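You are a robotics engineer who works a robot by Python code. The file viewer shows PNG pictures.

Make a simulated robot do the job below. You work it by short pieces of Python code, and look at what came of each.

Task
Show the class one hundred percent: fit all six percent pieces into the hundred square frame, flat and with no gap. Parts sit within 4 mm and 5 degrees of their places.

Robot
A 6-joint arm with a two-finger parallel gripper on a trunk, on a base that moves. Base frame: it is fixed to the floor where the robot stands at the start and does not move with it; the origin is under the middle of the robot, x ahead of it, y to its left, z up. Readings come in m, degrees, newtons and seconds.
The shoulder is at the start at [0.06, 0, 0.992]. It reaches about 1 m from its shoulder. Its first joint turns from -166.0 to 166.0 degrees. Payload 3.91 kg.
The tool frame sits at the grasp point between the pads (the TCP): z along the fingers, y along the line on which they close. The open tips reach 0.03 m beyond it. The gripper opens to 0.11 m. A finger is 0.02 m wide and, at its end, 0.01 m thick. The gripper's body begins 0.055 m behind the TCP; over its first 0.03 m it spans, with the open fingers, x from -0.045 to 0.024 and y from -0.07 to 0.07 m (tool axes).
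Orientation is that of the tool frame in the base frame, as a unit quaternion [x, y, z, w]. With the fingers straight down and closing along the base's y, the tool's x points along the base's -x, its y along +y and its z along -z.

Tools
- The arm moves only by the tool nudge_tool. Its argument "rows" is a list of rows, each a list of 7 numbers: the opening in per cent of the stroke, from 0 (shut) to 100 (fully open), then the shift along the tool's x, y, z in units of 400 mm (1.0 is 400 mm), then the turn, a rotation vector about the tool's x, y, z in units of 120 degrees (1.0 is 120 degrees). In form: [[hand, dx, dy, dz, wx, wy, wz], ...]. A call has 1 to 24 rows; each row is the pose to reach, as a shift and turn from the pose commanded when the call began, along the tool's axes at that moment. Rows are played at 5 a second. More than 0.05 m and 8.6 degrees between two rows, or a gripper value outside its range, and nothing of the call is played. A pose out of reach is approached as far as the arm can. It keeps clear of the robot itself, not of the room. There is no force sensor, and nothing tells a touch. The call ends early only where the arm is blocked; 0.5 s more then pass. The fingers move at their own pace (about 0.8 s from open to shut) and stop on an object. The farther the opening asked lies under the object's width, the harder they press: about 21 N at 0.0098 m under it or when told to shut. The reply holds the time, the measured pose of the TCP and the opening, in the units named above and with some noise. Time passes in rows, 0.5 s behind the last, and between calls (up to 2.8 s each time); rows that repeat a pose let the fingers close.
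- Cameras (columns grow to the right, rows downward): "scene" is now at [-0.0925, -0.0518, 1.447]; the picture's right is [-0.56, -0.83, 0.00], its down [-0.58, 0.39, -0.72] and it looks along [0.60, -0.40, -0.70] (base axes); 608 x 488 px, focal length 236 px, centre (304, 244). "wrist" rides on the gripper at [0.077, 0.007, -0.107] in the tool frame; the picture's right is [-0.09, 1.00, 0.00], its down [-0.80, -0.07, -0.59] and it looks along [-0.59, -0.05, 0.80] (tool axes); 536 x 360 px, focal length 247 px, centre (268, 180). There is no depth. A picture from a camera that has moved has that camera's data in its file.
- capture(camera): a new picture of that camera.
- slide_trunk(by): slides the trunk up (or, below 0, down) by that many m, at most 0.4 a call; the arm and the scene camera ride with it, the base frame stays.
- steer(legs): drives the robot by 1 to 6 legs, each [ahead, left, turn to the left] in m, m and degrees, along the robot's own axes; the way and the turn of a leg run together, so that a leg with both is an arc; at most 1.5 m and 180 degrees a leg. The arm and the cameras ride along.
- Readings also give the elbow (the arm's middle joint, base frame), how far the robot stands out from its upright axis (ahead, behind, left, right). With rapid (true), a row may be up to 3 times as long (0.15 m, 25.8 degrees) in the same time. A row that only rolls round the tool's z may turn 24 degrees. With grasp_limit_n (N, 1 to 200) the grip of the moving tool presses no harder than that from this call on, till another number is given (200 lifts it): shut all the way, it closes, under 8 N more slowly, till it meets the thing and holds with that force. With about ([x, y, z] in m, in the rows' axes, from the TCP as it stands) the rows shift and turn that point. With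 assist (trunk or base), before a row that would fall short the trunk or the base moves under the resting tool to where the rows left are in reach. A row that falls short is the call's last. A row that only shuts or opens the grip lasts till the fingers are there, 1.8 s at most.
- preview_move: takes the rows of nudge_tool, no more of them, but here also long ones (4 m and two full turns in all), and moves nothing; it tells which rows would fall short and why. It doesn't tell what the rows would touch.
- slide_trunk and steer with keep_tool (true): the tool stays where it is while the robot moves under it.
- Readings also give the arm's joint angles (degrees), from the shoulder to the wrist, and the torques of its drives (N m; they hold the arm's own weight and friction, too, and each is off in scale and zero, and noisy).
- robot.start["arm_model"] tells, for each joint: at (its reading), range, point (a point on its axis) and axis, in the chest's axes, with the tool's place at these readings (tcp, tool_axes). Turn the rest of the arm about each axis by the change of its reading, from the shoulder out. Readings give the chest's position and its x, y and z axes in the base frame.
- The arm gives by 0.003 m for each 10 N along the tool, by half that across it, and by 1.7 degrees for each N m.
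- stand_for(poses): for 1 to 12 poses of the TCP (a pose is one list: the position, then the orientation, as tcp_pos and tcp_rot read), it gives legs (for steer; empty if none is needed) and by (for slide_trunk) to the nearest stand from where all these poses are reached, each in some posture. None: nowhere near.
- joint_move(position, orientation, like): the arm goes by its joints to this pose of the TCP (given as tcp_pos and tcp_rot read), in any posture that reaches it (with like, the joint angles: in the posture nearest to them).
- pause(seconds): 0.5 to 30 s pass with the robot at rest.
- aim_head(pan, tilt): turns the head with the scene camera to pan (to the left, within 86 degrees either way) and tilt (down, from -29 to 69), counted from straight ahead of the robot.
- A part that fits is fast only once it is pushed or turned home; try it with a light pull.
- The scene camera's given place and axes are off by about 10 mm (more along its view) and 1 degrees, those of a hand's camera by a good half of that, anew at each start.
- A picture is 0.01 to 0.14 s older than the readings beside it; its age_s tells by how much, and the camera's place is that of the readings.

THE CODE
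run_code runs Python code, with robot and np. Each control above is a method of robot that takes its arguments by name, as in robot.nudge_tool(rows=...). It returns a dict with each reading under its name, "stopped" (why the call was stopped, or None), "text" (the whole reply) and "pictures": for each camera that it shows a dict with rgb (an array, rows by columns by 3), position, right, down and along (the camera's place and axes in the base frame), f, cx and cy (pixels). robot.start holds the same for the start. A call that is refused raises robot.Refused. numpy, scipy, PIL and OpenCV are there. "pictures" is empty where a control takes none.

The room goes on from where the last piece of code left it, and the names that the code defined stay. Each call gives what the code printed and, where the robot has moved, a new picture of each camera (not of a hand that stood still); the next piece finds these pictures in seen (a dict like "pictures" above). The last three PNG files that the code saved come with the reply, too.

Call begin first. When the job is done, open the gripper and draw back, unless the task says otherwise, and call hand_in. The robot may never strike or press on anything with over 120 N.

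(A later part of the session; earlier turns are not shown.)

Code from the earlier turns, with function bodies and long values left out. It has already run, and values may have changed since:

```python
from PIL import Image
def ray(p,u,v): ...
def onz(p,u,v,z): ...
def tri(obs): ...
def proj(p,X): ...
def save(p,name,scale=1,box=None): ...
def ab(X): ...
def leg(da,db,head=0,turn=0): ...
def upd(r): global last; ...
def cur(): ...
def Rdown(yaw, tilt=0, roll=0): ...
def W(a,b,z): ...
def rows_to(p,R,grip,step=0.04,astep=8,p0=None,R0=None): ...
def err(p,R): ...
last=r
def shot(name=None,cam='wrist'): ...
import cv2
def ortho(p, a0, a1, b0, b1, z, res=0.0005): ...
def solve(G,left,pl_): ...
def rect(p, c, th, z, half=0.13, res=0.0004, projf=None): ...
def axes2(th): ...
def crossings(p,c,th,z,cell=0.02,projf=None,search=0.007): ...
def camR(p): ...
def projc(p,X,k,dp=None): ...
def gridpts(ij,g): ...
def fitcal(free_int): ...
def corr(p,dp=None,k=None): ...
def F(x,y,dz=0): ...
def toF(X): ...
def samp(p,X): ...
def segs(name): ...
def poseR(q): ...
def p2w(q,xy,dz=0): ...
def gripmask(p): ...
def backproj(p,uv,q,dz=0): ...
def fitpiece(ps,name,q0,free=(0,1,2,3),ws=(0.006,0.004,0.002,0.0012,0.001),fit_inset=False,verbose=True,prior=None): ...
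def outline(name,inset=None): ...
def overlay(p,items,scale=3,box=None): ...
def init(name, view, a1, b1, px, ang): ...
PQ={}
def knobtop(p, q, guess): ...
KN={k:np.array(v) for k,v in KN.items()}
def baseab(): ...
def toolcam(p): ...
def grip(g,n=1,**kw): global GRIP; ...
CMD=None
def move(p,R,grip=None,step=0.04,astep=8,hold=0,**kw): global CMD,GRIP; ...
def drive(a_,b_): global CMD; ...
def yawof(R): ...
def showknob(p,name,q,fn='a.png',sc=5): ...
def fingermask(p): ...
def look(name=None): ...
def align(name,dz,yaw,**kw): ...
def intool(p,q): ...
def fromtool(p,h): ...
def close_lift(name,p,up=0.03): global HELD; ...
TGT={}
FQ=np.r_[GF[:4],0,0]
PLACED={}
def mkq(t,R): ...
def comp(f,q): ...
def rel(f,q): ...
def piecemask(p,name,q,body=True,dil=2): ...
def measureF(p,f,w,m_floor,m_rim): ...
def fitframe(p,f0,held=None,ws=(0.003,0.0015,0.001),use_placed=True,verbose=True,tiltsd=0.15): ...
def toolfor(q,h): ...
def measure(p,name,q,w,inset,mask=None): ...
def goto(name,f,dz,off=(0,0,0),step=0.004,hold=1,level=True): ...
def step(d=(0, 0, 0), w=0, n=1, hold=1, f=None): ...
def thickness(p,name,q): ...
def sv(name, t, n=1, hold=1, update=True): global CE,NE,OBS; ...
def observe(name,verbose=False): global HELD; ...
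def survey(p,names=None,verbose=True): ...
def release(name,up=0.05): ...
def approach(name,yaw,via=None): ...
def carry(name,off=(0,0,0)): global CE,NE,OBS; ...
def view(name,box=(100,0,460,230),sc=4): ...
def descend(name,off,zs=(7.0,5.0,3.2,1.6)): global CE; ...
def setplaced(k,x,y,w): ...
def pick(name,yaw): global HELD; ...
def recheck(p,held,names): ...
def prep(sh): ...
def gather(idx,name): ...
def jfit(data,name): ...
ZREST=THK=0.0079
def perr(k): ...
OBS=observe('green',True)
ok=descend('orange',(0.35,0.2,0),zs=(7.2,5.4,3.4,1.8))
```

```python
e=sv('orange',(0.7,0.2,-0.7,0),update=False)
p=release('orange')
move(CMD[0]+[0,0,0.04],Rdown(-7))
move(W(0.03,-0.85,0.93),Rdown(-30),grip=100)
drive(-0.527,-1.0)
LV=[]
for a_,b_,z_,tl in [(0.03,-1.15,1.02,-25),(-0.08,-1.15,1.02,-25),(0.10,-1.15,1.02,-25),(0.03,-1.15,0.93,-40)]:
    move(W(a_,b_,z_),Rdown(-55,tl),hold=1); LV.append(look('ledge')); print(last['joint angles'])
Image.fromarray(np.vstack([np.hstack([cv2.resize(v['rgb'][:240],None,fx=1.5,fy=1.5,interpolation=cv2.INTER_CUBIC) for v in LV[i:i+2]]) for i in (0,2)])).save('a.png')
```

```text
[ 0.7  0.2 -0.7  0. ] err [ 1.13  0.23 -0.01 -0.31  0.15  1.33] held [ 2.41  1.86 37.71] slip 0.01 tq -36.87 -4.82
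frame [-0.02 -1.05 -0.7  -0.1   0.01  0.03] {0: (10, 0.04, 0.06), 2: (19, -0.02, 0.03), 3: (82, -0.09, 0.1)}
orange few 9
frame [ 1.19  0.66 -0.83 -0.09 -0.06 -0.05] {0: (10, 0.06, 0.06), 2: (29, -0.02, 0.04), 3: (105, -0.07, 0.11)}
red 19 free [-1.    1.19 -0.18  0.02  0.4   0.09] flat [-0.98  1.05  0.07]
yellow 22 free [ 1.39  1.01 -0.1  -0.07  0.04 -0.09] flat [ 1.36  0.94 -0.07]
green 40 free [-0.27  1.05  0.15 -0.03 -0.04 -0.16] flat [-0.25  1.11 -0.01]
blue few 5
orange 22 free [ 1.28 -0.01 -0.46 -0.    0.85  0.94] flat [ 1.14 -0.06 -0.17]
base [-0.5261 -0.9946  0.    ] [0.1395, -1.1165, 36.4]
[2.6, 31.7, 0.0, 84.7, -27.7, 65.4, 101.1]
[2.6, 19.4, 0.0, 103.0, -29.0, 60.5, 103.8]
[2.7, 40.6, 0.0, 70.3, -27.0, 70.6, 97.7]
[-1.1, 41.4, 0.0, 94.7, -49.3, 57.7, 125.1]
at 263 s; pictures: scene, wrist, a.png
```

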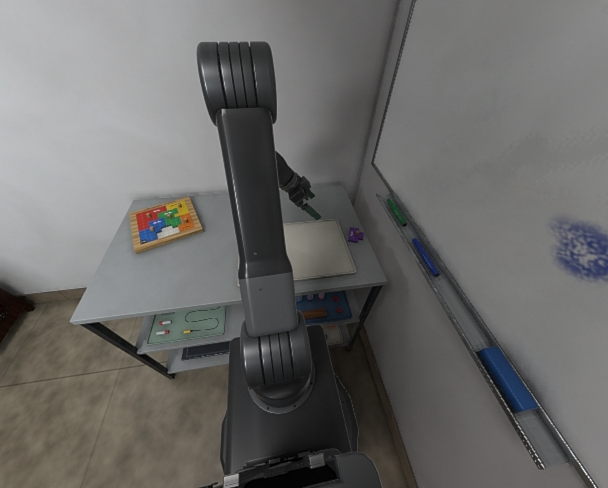

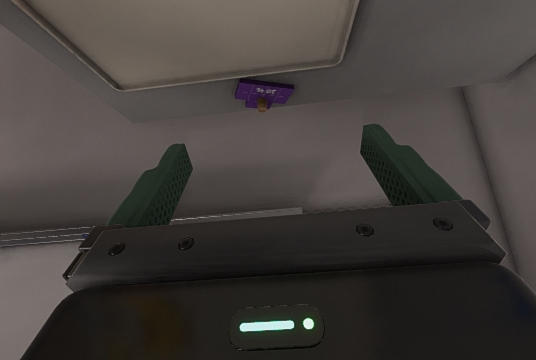

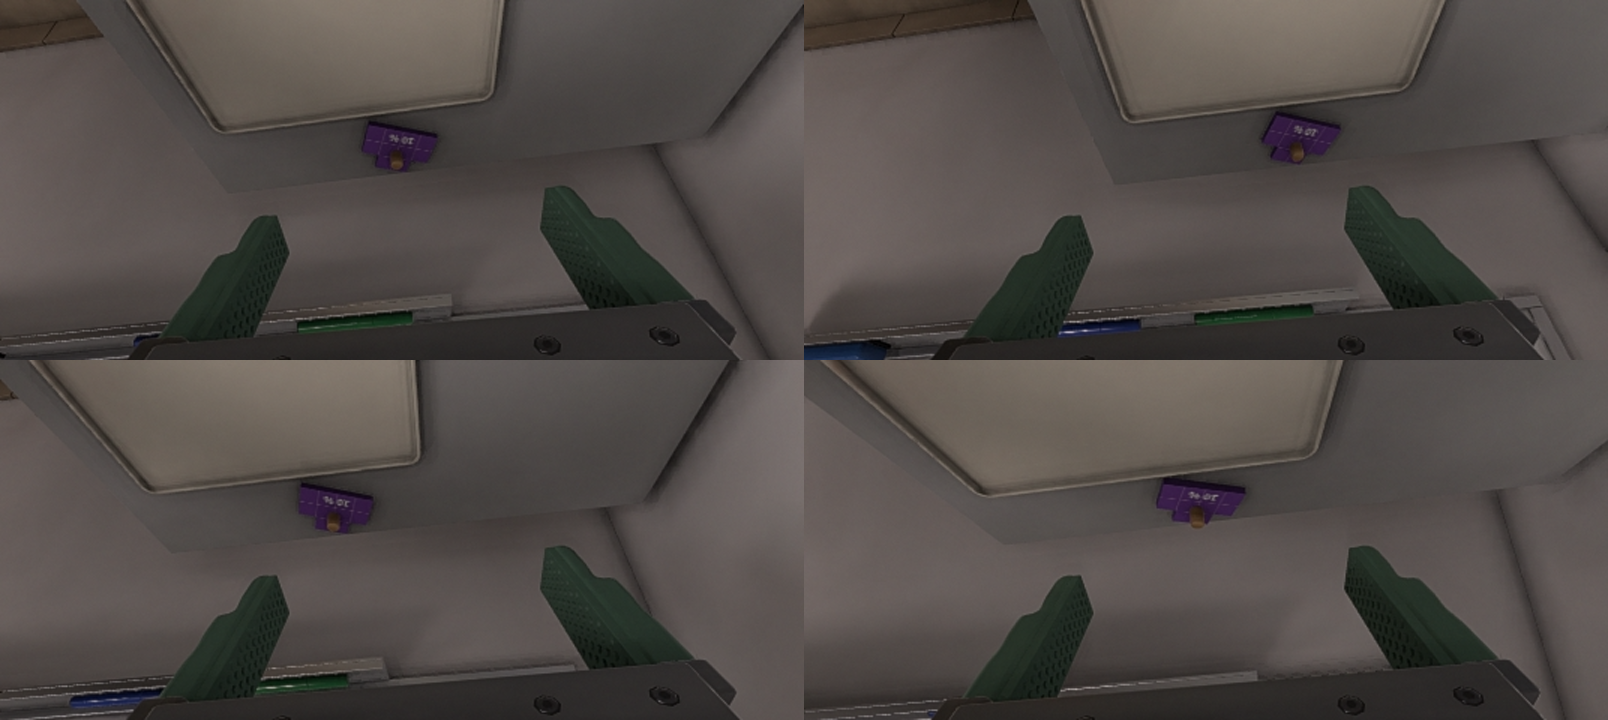

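```python
X,e=tri([(LV[0],451/1.5,294.5/1.5),(LV[1],549/1.5,288/1.5),(LV[2],383/1.5,298/1.5),(LV[3],302,207.3)]); print('ledge corner',ab(X),e)
X,e=tri([(LV[0],412/1.5,318/1.5),(LV[1],509/1.5,312/1.5),(LV[2],347/1.5,321/1.5)]); print('marker end',ab(X),e)
X,e=tri([(LV[1],(1537-804)/1.5,293/1.5),(LV[2],574/1.5,303/1.5)]); print('board corner',ab(X),e)
PQ['purple']=fitpiece(LV[:3],'purple',PQ['purple']+np.array([0,0,0.002,0,0,0])); print('knob',ab(p2w(PQ['purple'],KN['purple'])))
Sn=seen['scene']; save(Sn,'a.png',8,(250,130,420,280))
```

```text
ledge corner [ 0.0592 -1.4125  0.9105] [0.0002, 0.0009, 0.0008, 0.0018]
marker end [ 0.0139 -1.4297  0.9276] [0.0009, 0.0004, 0.0005]
board corner [ 0.2798 -1.4593  0.9147] [0.0006, 0.0006]
purple ab [ 0.0152 -1.3384  0.7563] ang [-76.44   0.     0.  ] n 80 inl 36 mad 0.330 inset 
knob [ 0.0123 -1.3452  0.7563]
at 263 s; pictures: a.png
```

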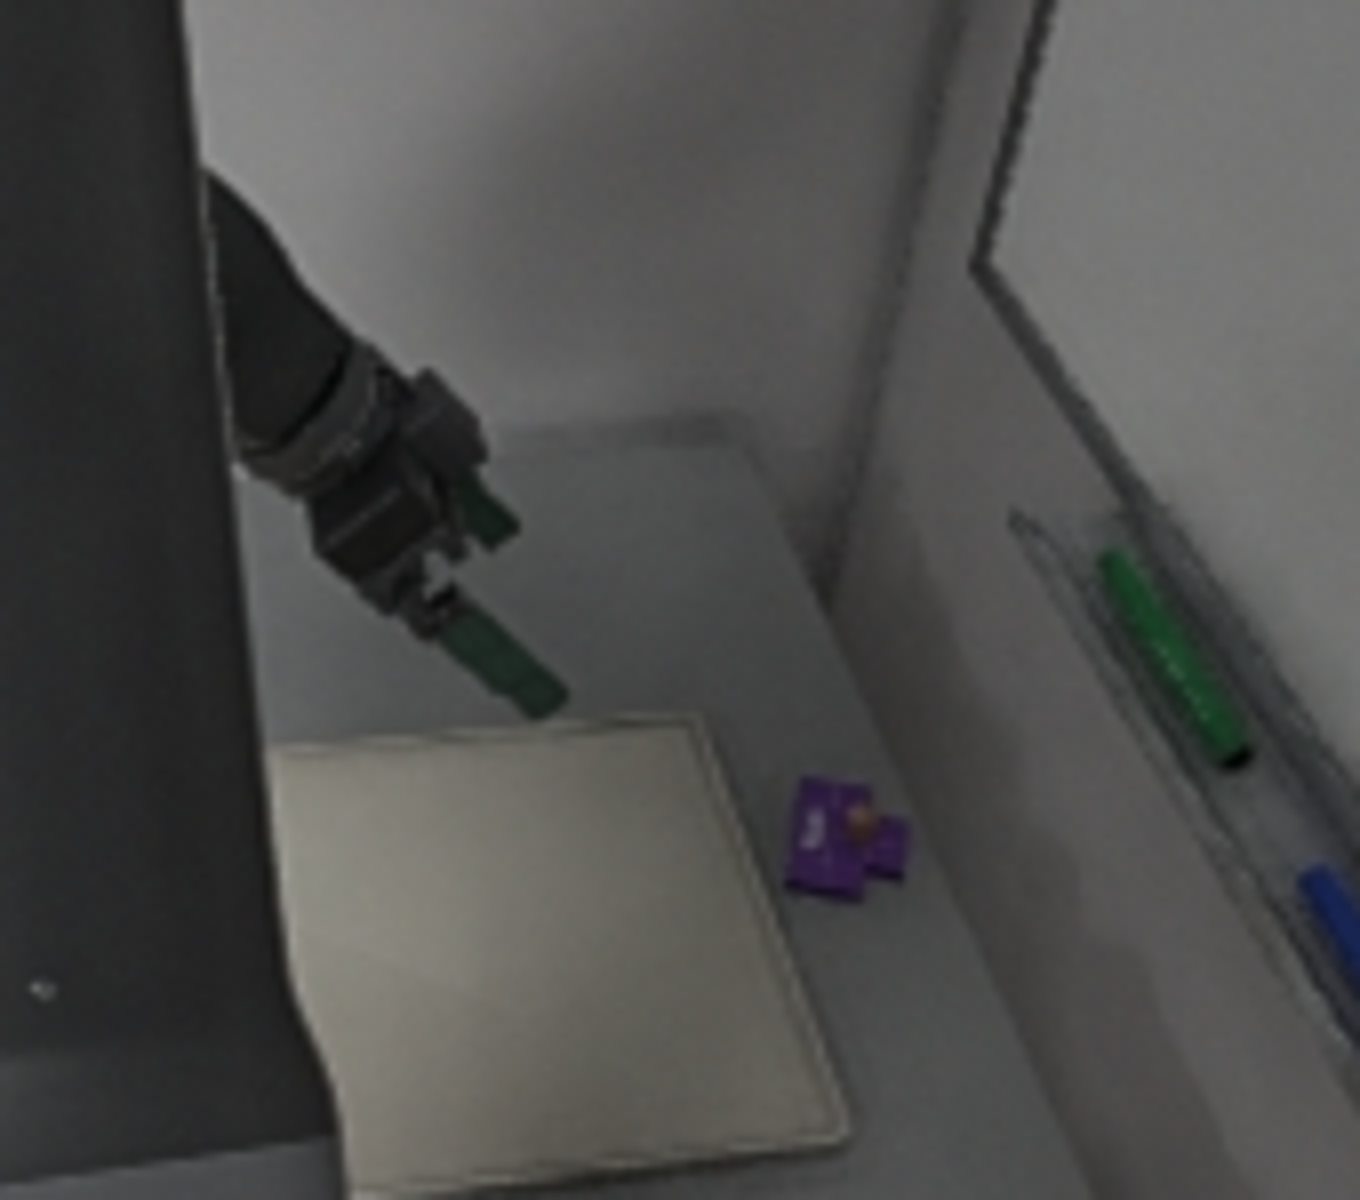

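```python
move(W(0.012,-1.2,0.88),Rdown(-55),grip=38)
move(W(0.012,-1.31,0.83),Rdown(-55),step=0.02,hold=1); print(last['joint angles'])
p=look(); PQ['purple']=fitpiece([p],'purple',PQ['purple']); print('knob',ab(p2w(PQ['purple'],KN['purple'])))
Sn=shot(cam='scene'); save(Sn,'b.png',8,(280,120,440,270)); showknob(p,'purple',PQ['purple'])
```

```text
[28.2, 52.2, 0.0, 74.7, 0.2, 52.7, 63.0]
purple ab [ 0.0165 -1.3382  0.7576] ang [-75.97   0.     0.  ] n 24 inl 22 mad 0.100 inset 
knob [ 0.0136 -1.345   0.7576]
at 266 s; pictures: scene, wrist, b.png, a.png
```

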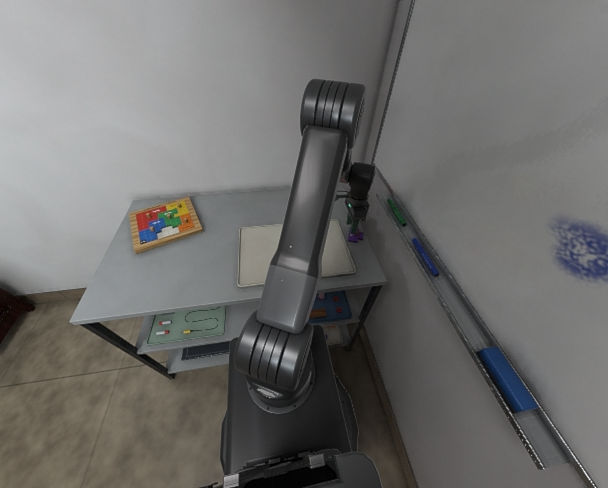

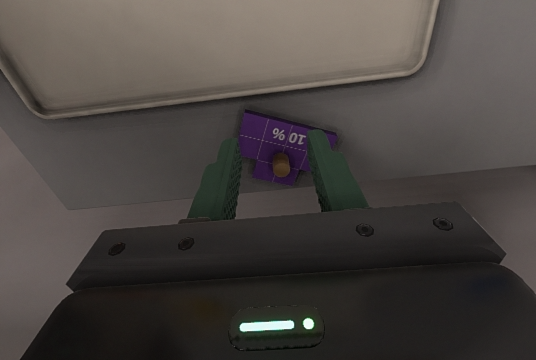

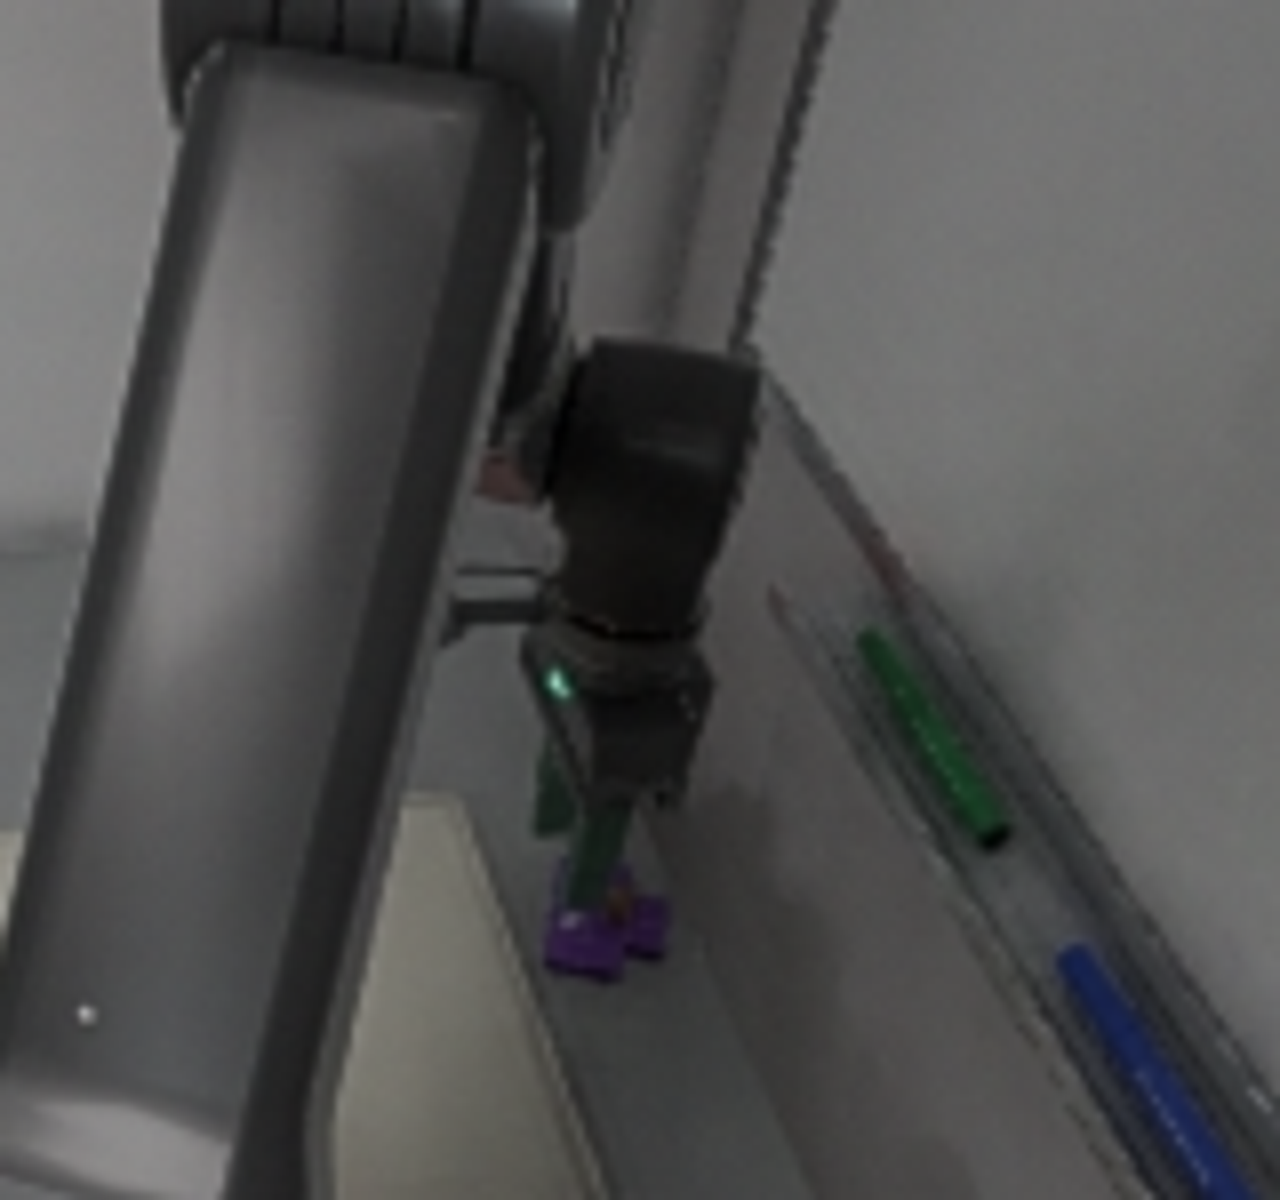

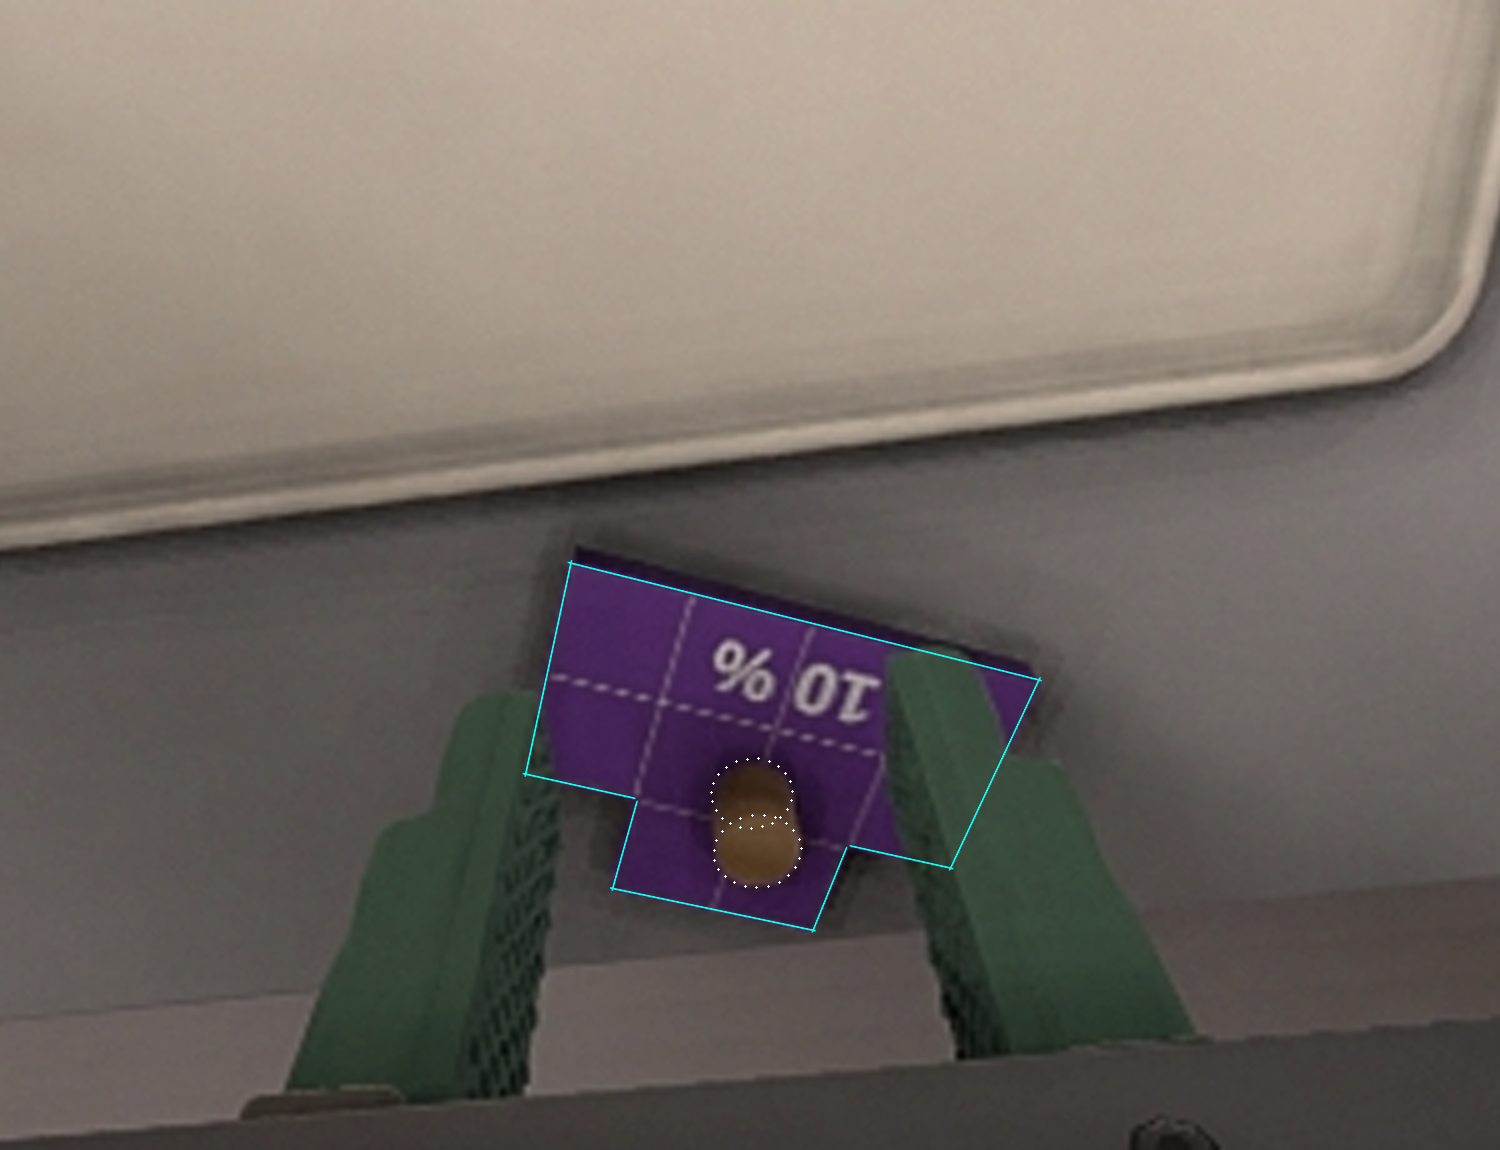

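```python
p=align('purple',0.026,-55,step=0.008,hold=1)
Sn=shot(cam='scene'); save(Sn,'b.png',6,(300,140,440,270))
p=align('purple',0.011,-55,step=0.006,hold=1)
p=align('purple',0.003,-55,step=0.004,hold=1)
kn=p2w(PQ['purple'],KN['purple']); d=p['tR'].inv().apply(kn-p['tp']); print('pre',intool(p,PQ['purple'])[0]*1000)
if not(np.hypot(d[0],d[1])<0.0025 and d[2]<0.0385): raise RuntimeError('not aligned')
grip(17,2); r=grip(0,4); print('width',r['grip_width'])
p=look(); q=fitpiece([p],'purple',PQ['purple'],ws=(0.003,0.002,0.001,0.001)); HELD=intool(p,q); print(HELD[0]*1000)
move(p['tp']+[0,0,0.035],Rdown(-55),step=0.006)
move(W(0.012,-1.24,0.835),Rdown(-55),step=0.015,hold=1); print(last['grip_width'])
p=look()
for fr in [range(6),(0,1,2,3)]:
    q=fitpiece([p],'purple',fromtool(p,HELD),free=fr,ws=(0.002,0.001,0.001)); print(intool(p,q)[0]*1000)
showknob(p,'purple',q)
```

```text
purple ab [ 0.016  -1.3377  0.7572] ang [-76.45   0.     0.  ] n 29 inl 26 mad 0.073 inset 
knob base in tool (mm) [-1.5071 -2.1005 60.9705] tilt [ 0.15 -0.11 -0.15] [30.8, 55.8, 0.0, 70.0, 0.1, 53.9, 60.5]
purple ab [ 0.0156 -1.3381  0.7552] ang [-76.03   0.     0.  ] n 23 inl 23 mad 0.095 inset 
knob base in tool (mm) [ 0.7248 -0.1347 43.4514] tilt [-0.06  0.3  -0.07] [31.0, 57.6, 0.0, 69.8, -0.1, 52.8, 60.4]
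purple ab [ 0.0149 -1.3385  0.7557] ang [-75.97   0.     0.  ] n 21 inl 20 mad 0.075 inset 
knob base in tool (mm) [-0.2313  0.5481 36.6706] tilt [ 0.06 -0.04  0.38] [31.0, 58.1, 0.0, 70.3, 0.2, 51.4, 59.7]
pre [ 6.5517  3.5215 36.6774]
width 0.0126
purple ab [ 0.016  -1.3389  0.7566] ang [-76.58   0.     0.  ] n 20 inl 19 mad 0.041 inset 
[ 5.6658  2.6795 36.2474]
0.0126
purple ab [ 0.0145 -1.2343  0.7969] ang [-76.99   0.85   0.06] n 20 inl 20 mad 0.029 inset 
[ 5.6109  2.6446 36.5213]
purple ab [ 0.0145 -1.2343  0.7971] ang [-77.06  -0.5   -0.19] n 19 inl 18 mad 0.031 inset 
[ 5.6588  2.6703 36.2564]
at 277 s; pictures: scene, wrist, b.png, a.png
```

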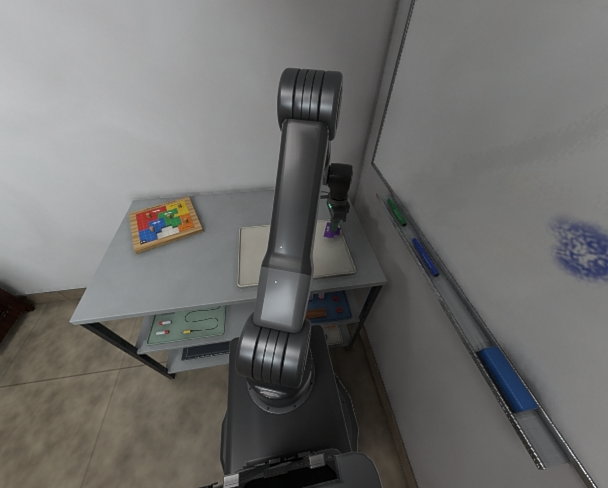

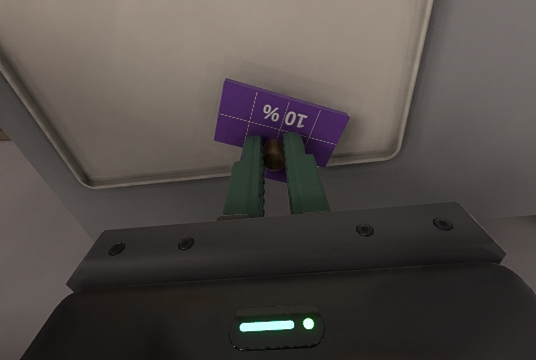

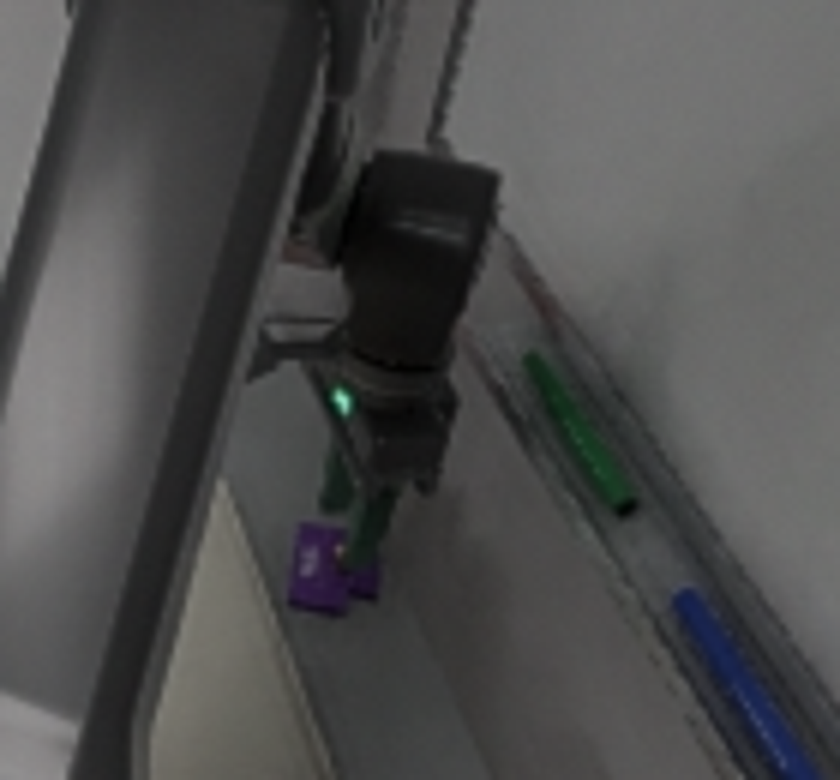

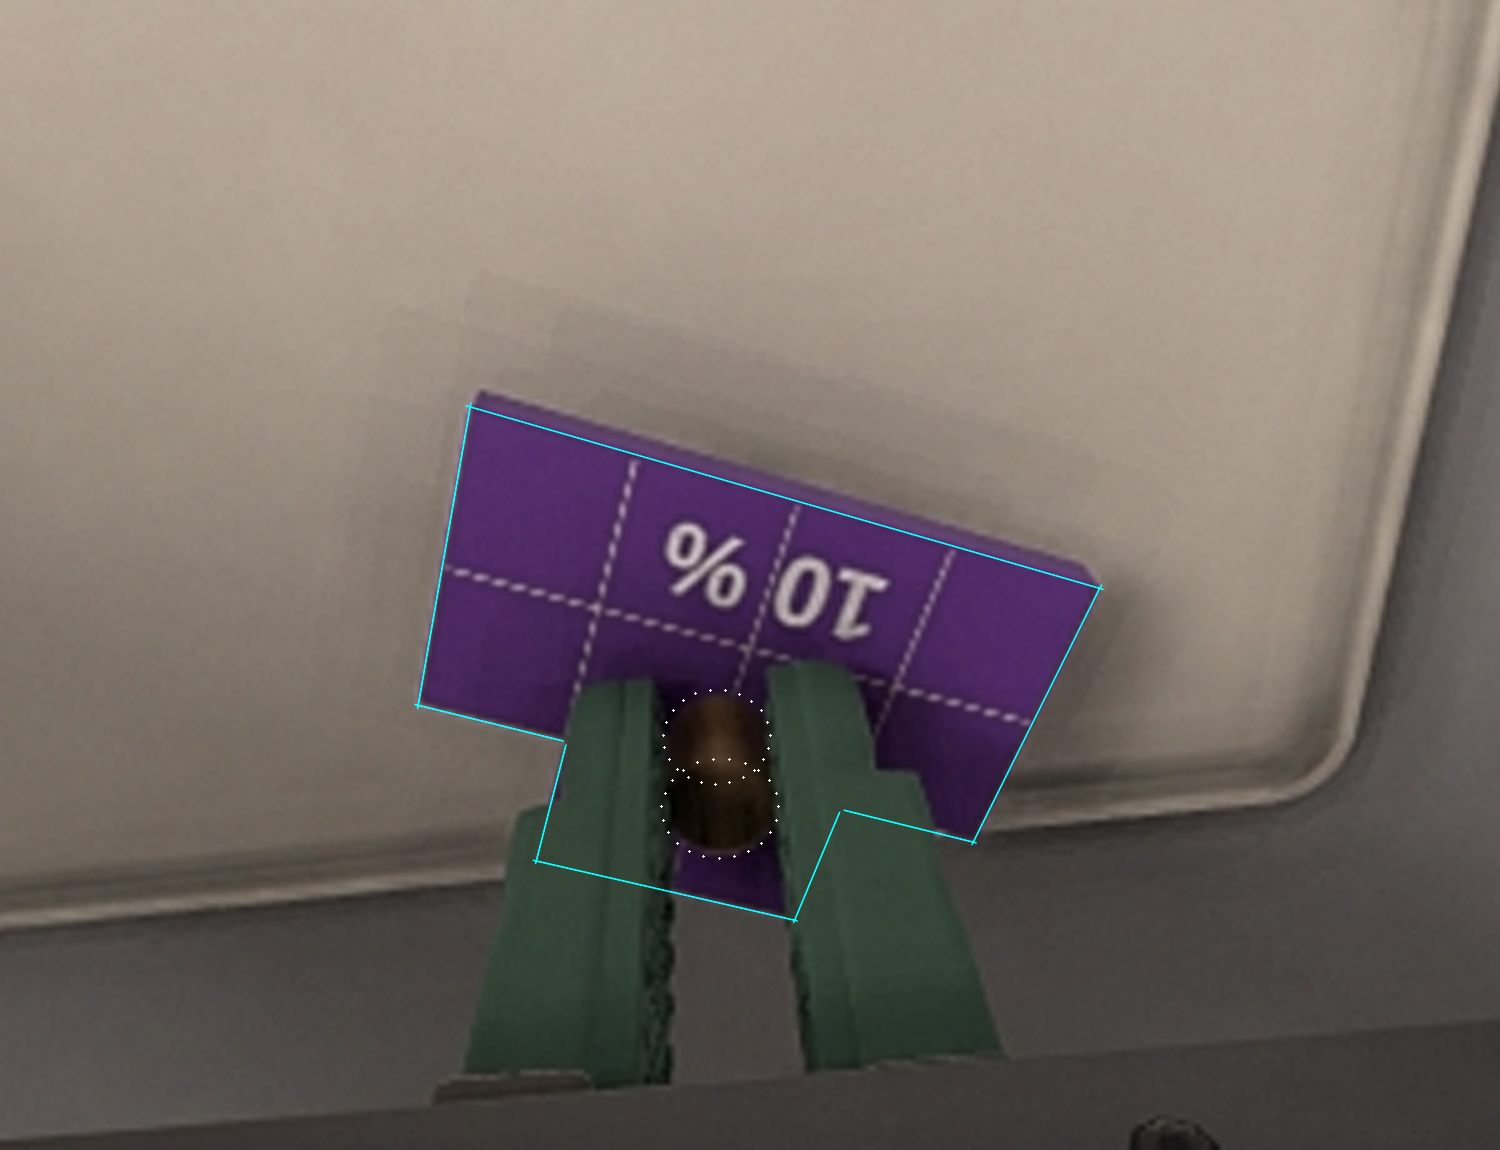

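```python
HELD=intool(p,q); HELD=(HELD[0]+np.array([0,0,0.0001]),HELD[1])
def observe(name,verbose=False):
    global HELD
    p=look(); p['lines_only']=True
    q=fitpiece([p],name,fromtool(p,HELD),free=(0,1,3),ws=(0.002,0.001,0.001),verbose=verbose); h=intool(p,q); sl=np.degrees((h[1]*HELD[1].inv()).as_rotvec()); HELD=h
    f=fitframe(p,FQ,(name,q),verbose=verbose); e=rel(f,q)-TGT[name]; e[3]=(e[3]+180)%360-180
    print('err',(e*[1000,1000,1000,1,1,1]).round(2),'held',(HELD[0]*1000).round(2),'slip %.2f'%np.linalg.norm(sl),'tq',last['joint torques'][1],last['joint torques'][3])
    return p,q,f,e
move(W(0.03,-1.05,0.88),Rdown(10),step=0.03)
drive(-0.527,-0.72)
carry('purple',(-0.4,0.2,0))
for k in PLACED: print(k,perr(k))
o=recheck(OBS[0],('purple',OBS[1]),['green','blue','orange','red','yellow'])
view('purple')
```

```text
base [-0.5282 -0.7208  0.    ] [-0.0193, -0.8934, 36.0]
place yaw 78.72628358542323
[-17.6, 53.1, 0.0, 65.9, 0.3, 60.8, -24.9]
frame [-1.35 -1.08  0.35 -0.04 -0.01 -0.01] {2: (33, -0.01, 0.05), 3: (67, 0.0, 0.06)}
purple ab [ 0.1191 -0.5829  0.8293] ang [56.37  0.43  0.1 ] n 12 inl 12 mad 0.009 inset 
frame [-1.35 -1.08  0.33 -0.05 -0.02 -0.01] {2: (33, -0.01, 0.06), 3: (67, -0.0, 0.06)}
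err [-0.93  0.58 59.76 -0.28  0.32  0.33] held [ 5.64  2.69 36.36] slip 0.03 tq -34.74 -4.99
purple ab [ 0.1194 -0.5848  0.7806] ang [56.77  0.29 -0.36] n 12 inl 12 mad 0.009 inset 
frame [-1.3  -0.78 -1.59  0.06  0.07  0.01] {2: (23, 0.0, 0.03), 3: (68, -0.02, 0.06)}
err [ 0.92 -0.09 13.16  0.    0.39 -0.19] held [ 5.63  2.69 36.36] slip 0.01 tq -35.31 -4.53
red [-0.98  1.05 -0.    0.07 -0.   -0.  ]
yellow [ 1.36  0.94 -0.   -0.07  0.    0.  ]
green [-0.25  1.11  0.   -0.01 -0.    0.  ]
blue [-1.    0.66 -0.    0.22  0.   -0.  ]
orange [ 1.14 -0.06 -0.   -0.17  0.    0.  ]
frame [ 0.26  1.74 -1.62  0.07 -0.01  0.01] {2: (24, -0.01, 0.02)}
held err [ 1.   -3.08 13.1  -0.    0.46 -0.15]
green few 5
blue 11 [-0.81  9.28  0.17  0.15]
Traceback (most recent call last):
  File "code55", line 14, in <module>
    o=recheck(OBS[0],('purple',OBS[1]),['green','blue','orange','red','yellow'])
  File "code40", line 14, in recheck
    q=rel(f,fitpiece([pp],k,comp(f,PLACED[k]),free=fr,ws=(0.002,0.001,0.001),verbose=False)); e=q-TGT[k]; e[3]=(e[3]+180)%360-180
            ~~~~~~~~^^^^^^^^^^^^^^^^^^^^^^^^^^^^^^^^^^^^^^^^^^^^^^^^^^^^^^^^^^^^^^^^^^^^^^^
  File "code18", line 82, in fitpiece
    so=least_squares(res,np.r_[np.zeros(len(fr)),ins*1000 if fi else []],loss='cauchy',f_scale=max(0.15,w*200))
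  File "code18", line 81, in res
    return np.concatenate(o)
           ~~~~~~~~~~~~~~^^^
ValueError: need at least one array to concatenate
at 286 s; pictures: scene, wrist
```

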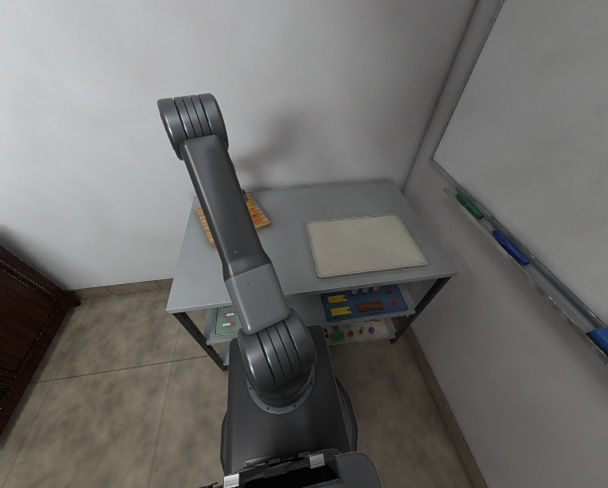

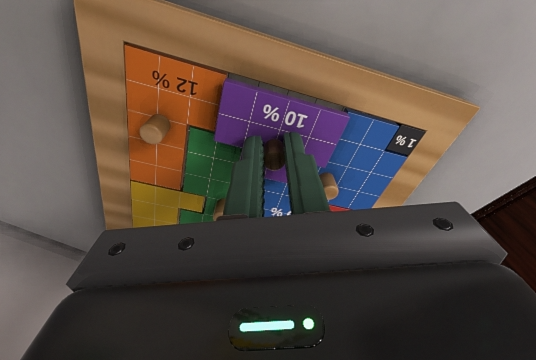

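```python
for z in (11.5,10.5,9.5): e=sv('purple',(-0.55,0.2,z,0))
p,q,f,e=OBS
im=overlay(p,[(k,comp(f,PLACED[k]),(255,255,255)) for k in ('blue','green','orange')]+[('purple',q,(0,255,255))],4,(90,0,460,230))
Image.fromarray(im).save('a.png')
```

```text
[-0.55  0.2  11.5   0.  ] err [-0.48 -0.18 11.21 -0.01  0.37 -0.22] held [ 5.63  2.69 36.36] slip 0.00 tq -34.51 -4.75
[-0.55  0.2  10.5   0.  ] err [-0.52 -0.21 11.17 -0.01  0.37 -0.21] held [ 5.63  2.69 36.36] slip 0.00 tq -35.28 -4.68
[-0.55  0.2   9.5   0.  ] err [-1.26 -0.1  10.13 -0.01  0.36 -0.22] held [ 5.63  2.7  36.36] slip 0.00 tq -34.29 -4.67
at 288 s; pictures: scene, wrist, a.png
```

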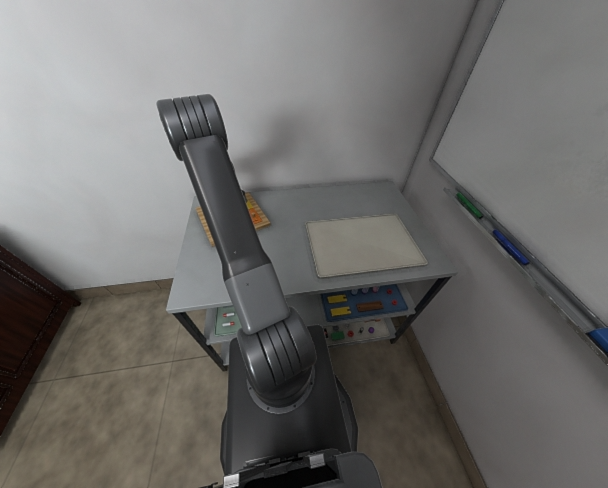

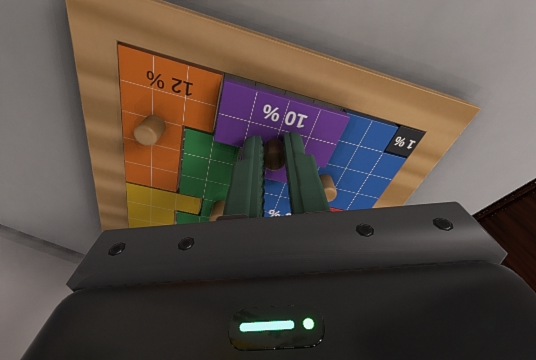

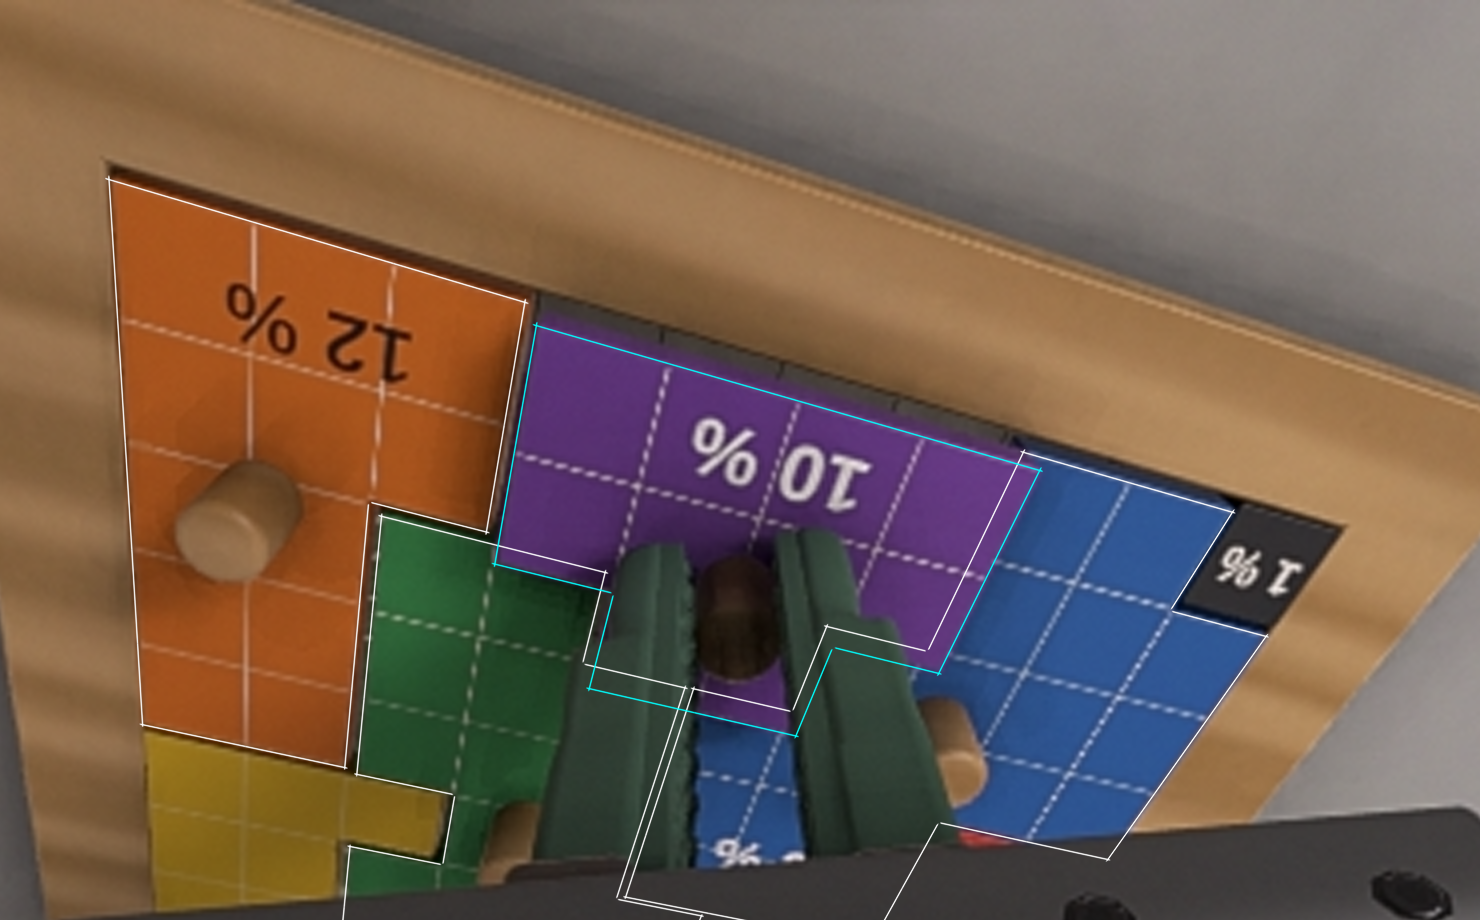

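```python
ok=descend('purple',(-0.45,0.25,0),zs=(7.2,5.4,3.4,1.8))
if ok:
    e=sv('purple',(-0.3,0.3,0.8,0))
    e=sv('purple',(-0.3,0.3,-0.2,0),update=False)
view('purple')
```

```text
[-0.45  0.25  7.2   0.  ] err [-0.74  0.4   6.72 -0.02  0.33 -0.21] held [ 5.63  2.7  36.36] slip 0.01 tq -35.49 -4.5
[-0.45  0.25  5.4   0.  ] err [-1.36  0.85  5.43  0.04  0.39 -0.19] held [ 5.63  2.7  36.36] slip 0.00 tq -35.63 -4.44
[-0.45  0.25  3.4   0.  ] err [-0.86  0.51  2.74  0.04  0.43 -0.18] held [ 5.63  2.69 36.36] slip 0.00 tq -35.52 -4.37
[-0.45  0.25  1.8   0.  ] err [-0.24  1.12  0.8   0.05  0.42 -0.19] held [ 5.63  2.7  36.36] slip 0.00 tq -35.35 -4.63
[-0.3  0.3  0.8  0. ] err [ 0.39  1.26  1.01  0.04  0.41 -0.21] held [ 5.63  2.7  36.36] slip 0.01 tq -34.76 -5.19
[-0.3  0.3 -0.2  0. ] err [ 0.19  1.2   0.18  0.05  0.3  -0.19] held [ 5.63  2.73 36.36] slip 0.02 tq -32.87 -4.41
at 291 s; pictures: scene, wrist, a.png
```

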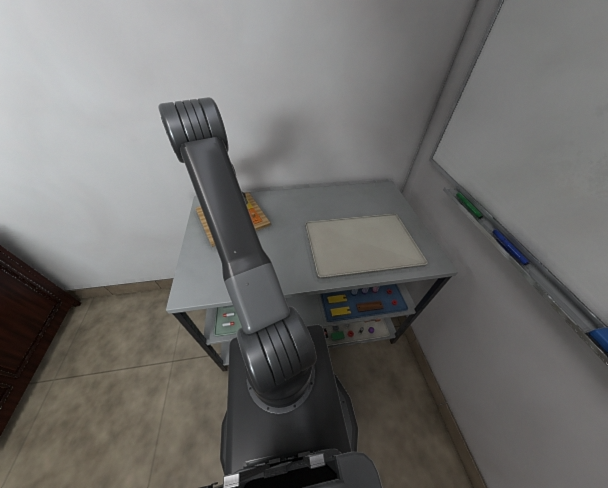

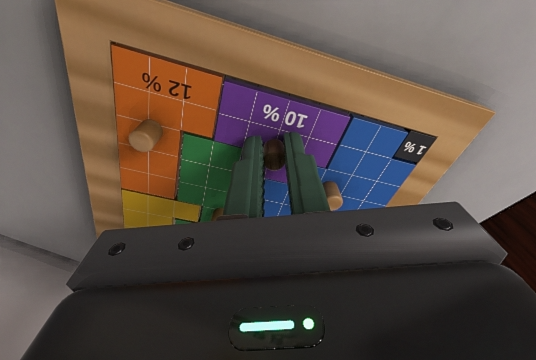

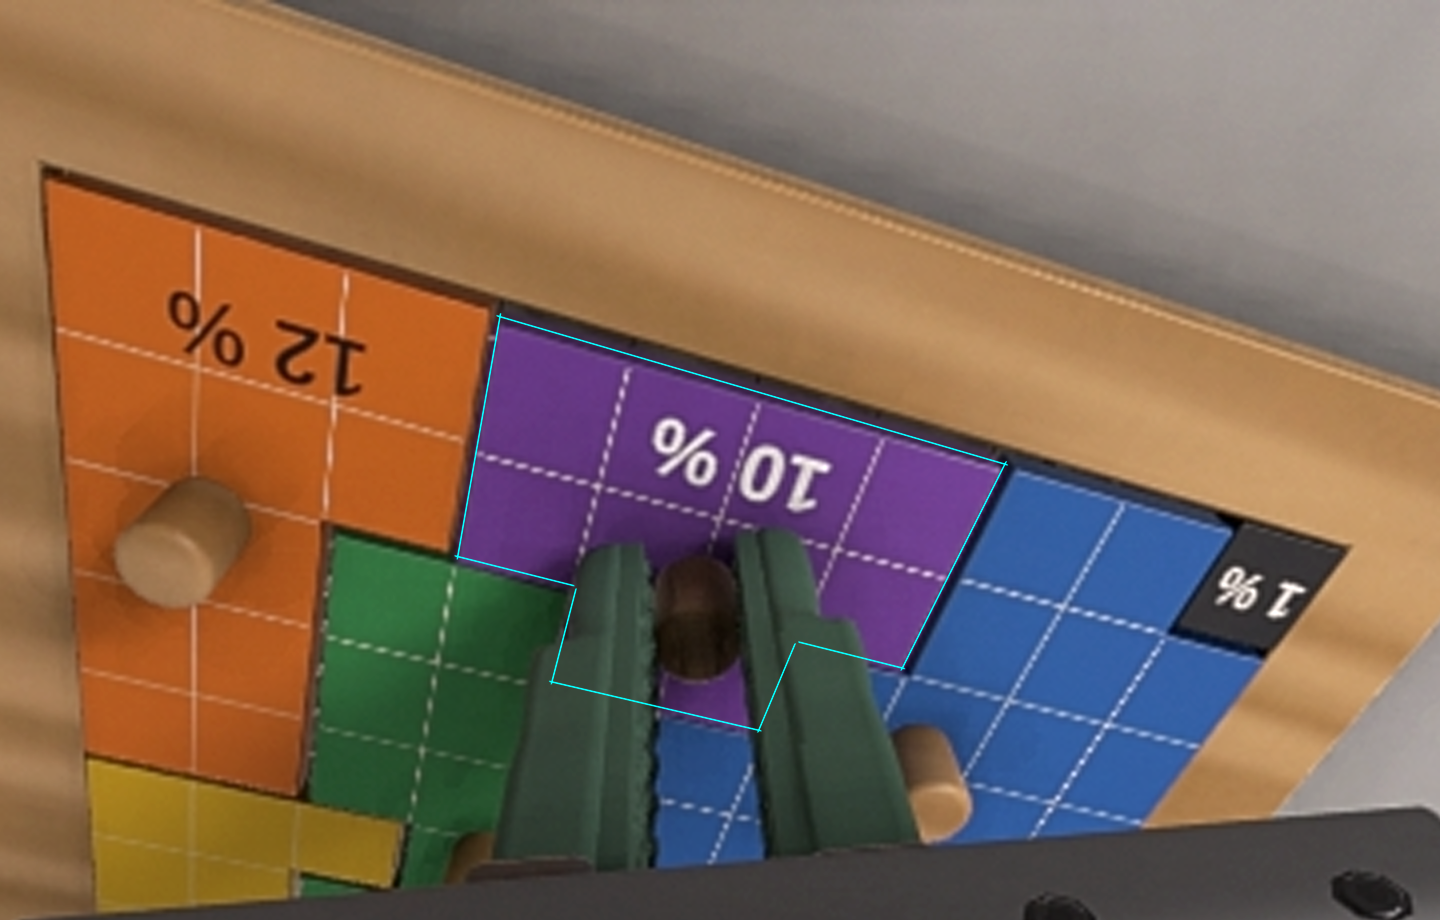

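```python
p,q,f,e=OBS; PLACED['purple']=rel(f,q); PLACED['purple'][2]=ZREST; PLACED['purple'][4:]=0
grip(16,2); grip(28,2)
p=look(); move(p['tp']+[0,0,0.03],p['tR'],step=0.008); move(p['tp']+[0,0,0.08],p['tR'],grip=100,step=0.02,hold=2)
fin=[]
for a_,b_,z_,yaw,tl in [(0.18,-0.565,0.885,40,12),(0.19,-0.56,0.885,125,12)]:
    move(W(a_,b_,z_),Rdown(yaw,tl),hold=2); p=look('final'); fin.append(p); f,o=survey(p)
p=fin[0]; f=fitframe(p,FQ,verbose=False)
g=np.arange(-0.135,0.135,0.00027); im,_=samp(p,p2w(f,np.stack(np.meshgrid(g,-g),-1),ZREST)); Image.fromarray(im.clip(0,255).astype(np.uint8)).save('a.png')
```

```text
frame [-0.63  0.05  0.12 -0.07 -0.11  0.02] {2: (32, 0.02, 0.05), 3: (185, 0.02, 0.08)}
red 36 free [-1.05  0.73  0.37  0.09  0.04  0.01] flat [-1.1  0.9  0.1]
yellow 17 free [ 1.32  0.81 -0.05 -0.14 -0.54 -0.28] flat [1.32 0.86 0.04]
green 41 free [-0.21  1.13  0.2  -0.01  0.03 -0.31] flat [-0.17  1.18  0.01]
blue 50 free [-0.9   0.67  0.28  0.2   0.08 -0.22] flat [-0.93  0.71  0.23]
orange 25 free [ 1.08 -0.18  0.02 -0.24  0.17  1.16] flat [ 1.09 -0.18 -0.24]
purple 20 free [ 0.09  1.32  0.08  0.11 -1.15  0.61] flat [0.08 1.31 0.15]
frame [ 1.46 -1.43 -0.28  0.05 -0.09  0.01] {2: (32, -0.0, 0.05), 3: (186, 0.02, 0.09)}
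red 39 free [-0.92  0.83  0.32  0.01  0.09 -0.1 ] flat [-1.04  0.93  0.06]
yellow 31 free [ 1.4   0.8   0.06 -0.02  0.5  -0.71] flat [ 1.42  0.84 -0.05]
green 44 free [-0.18  1.12  0.35  0.06 -0.11 -0.31] flat [-0.21  1.15  0.05]
blue 39 free [-0.84  0.75  0.12  0.28 -0.08  0.18] flat [-0.88  0.75  0.26]
orange 19 free [ 0.95 -0.19  1.57  0.09  2.41 -2.4 ] flat [ 1.12 -0.2  -0.19]
purple 18 free [-0.01  1.2  -0.41 -0.12  1.44  0.95] flat [0.06 1.3  0.13]
at 300 s; pictures: scene, wrist, a.png
```

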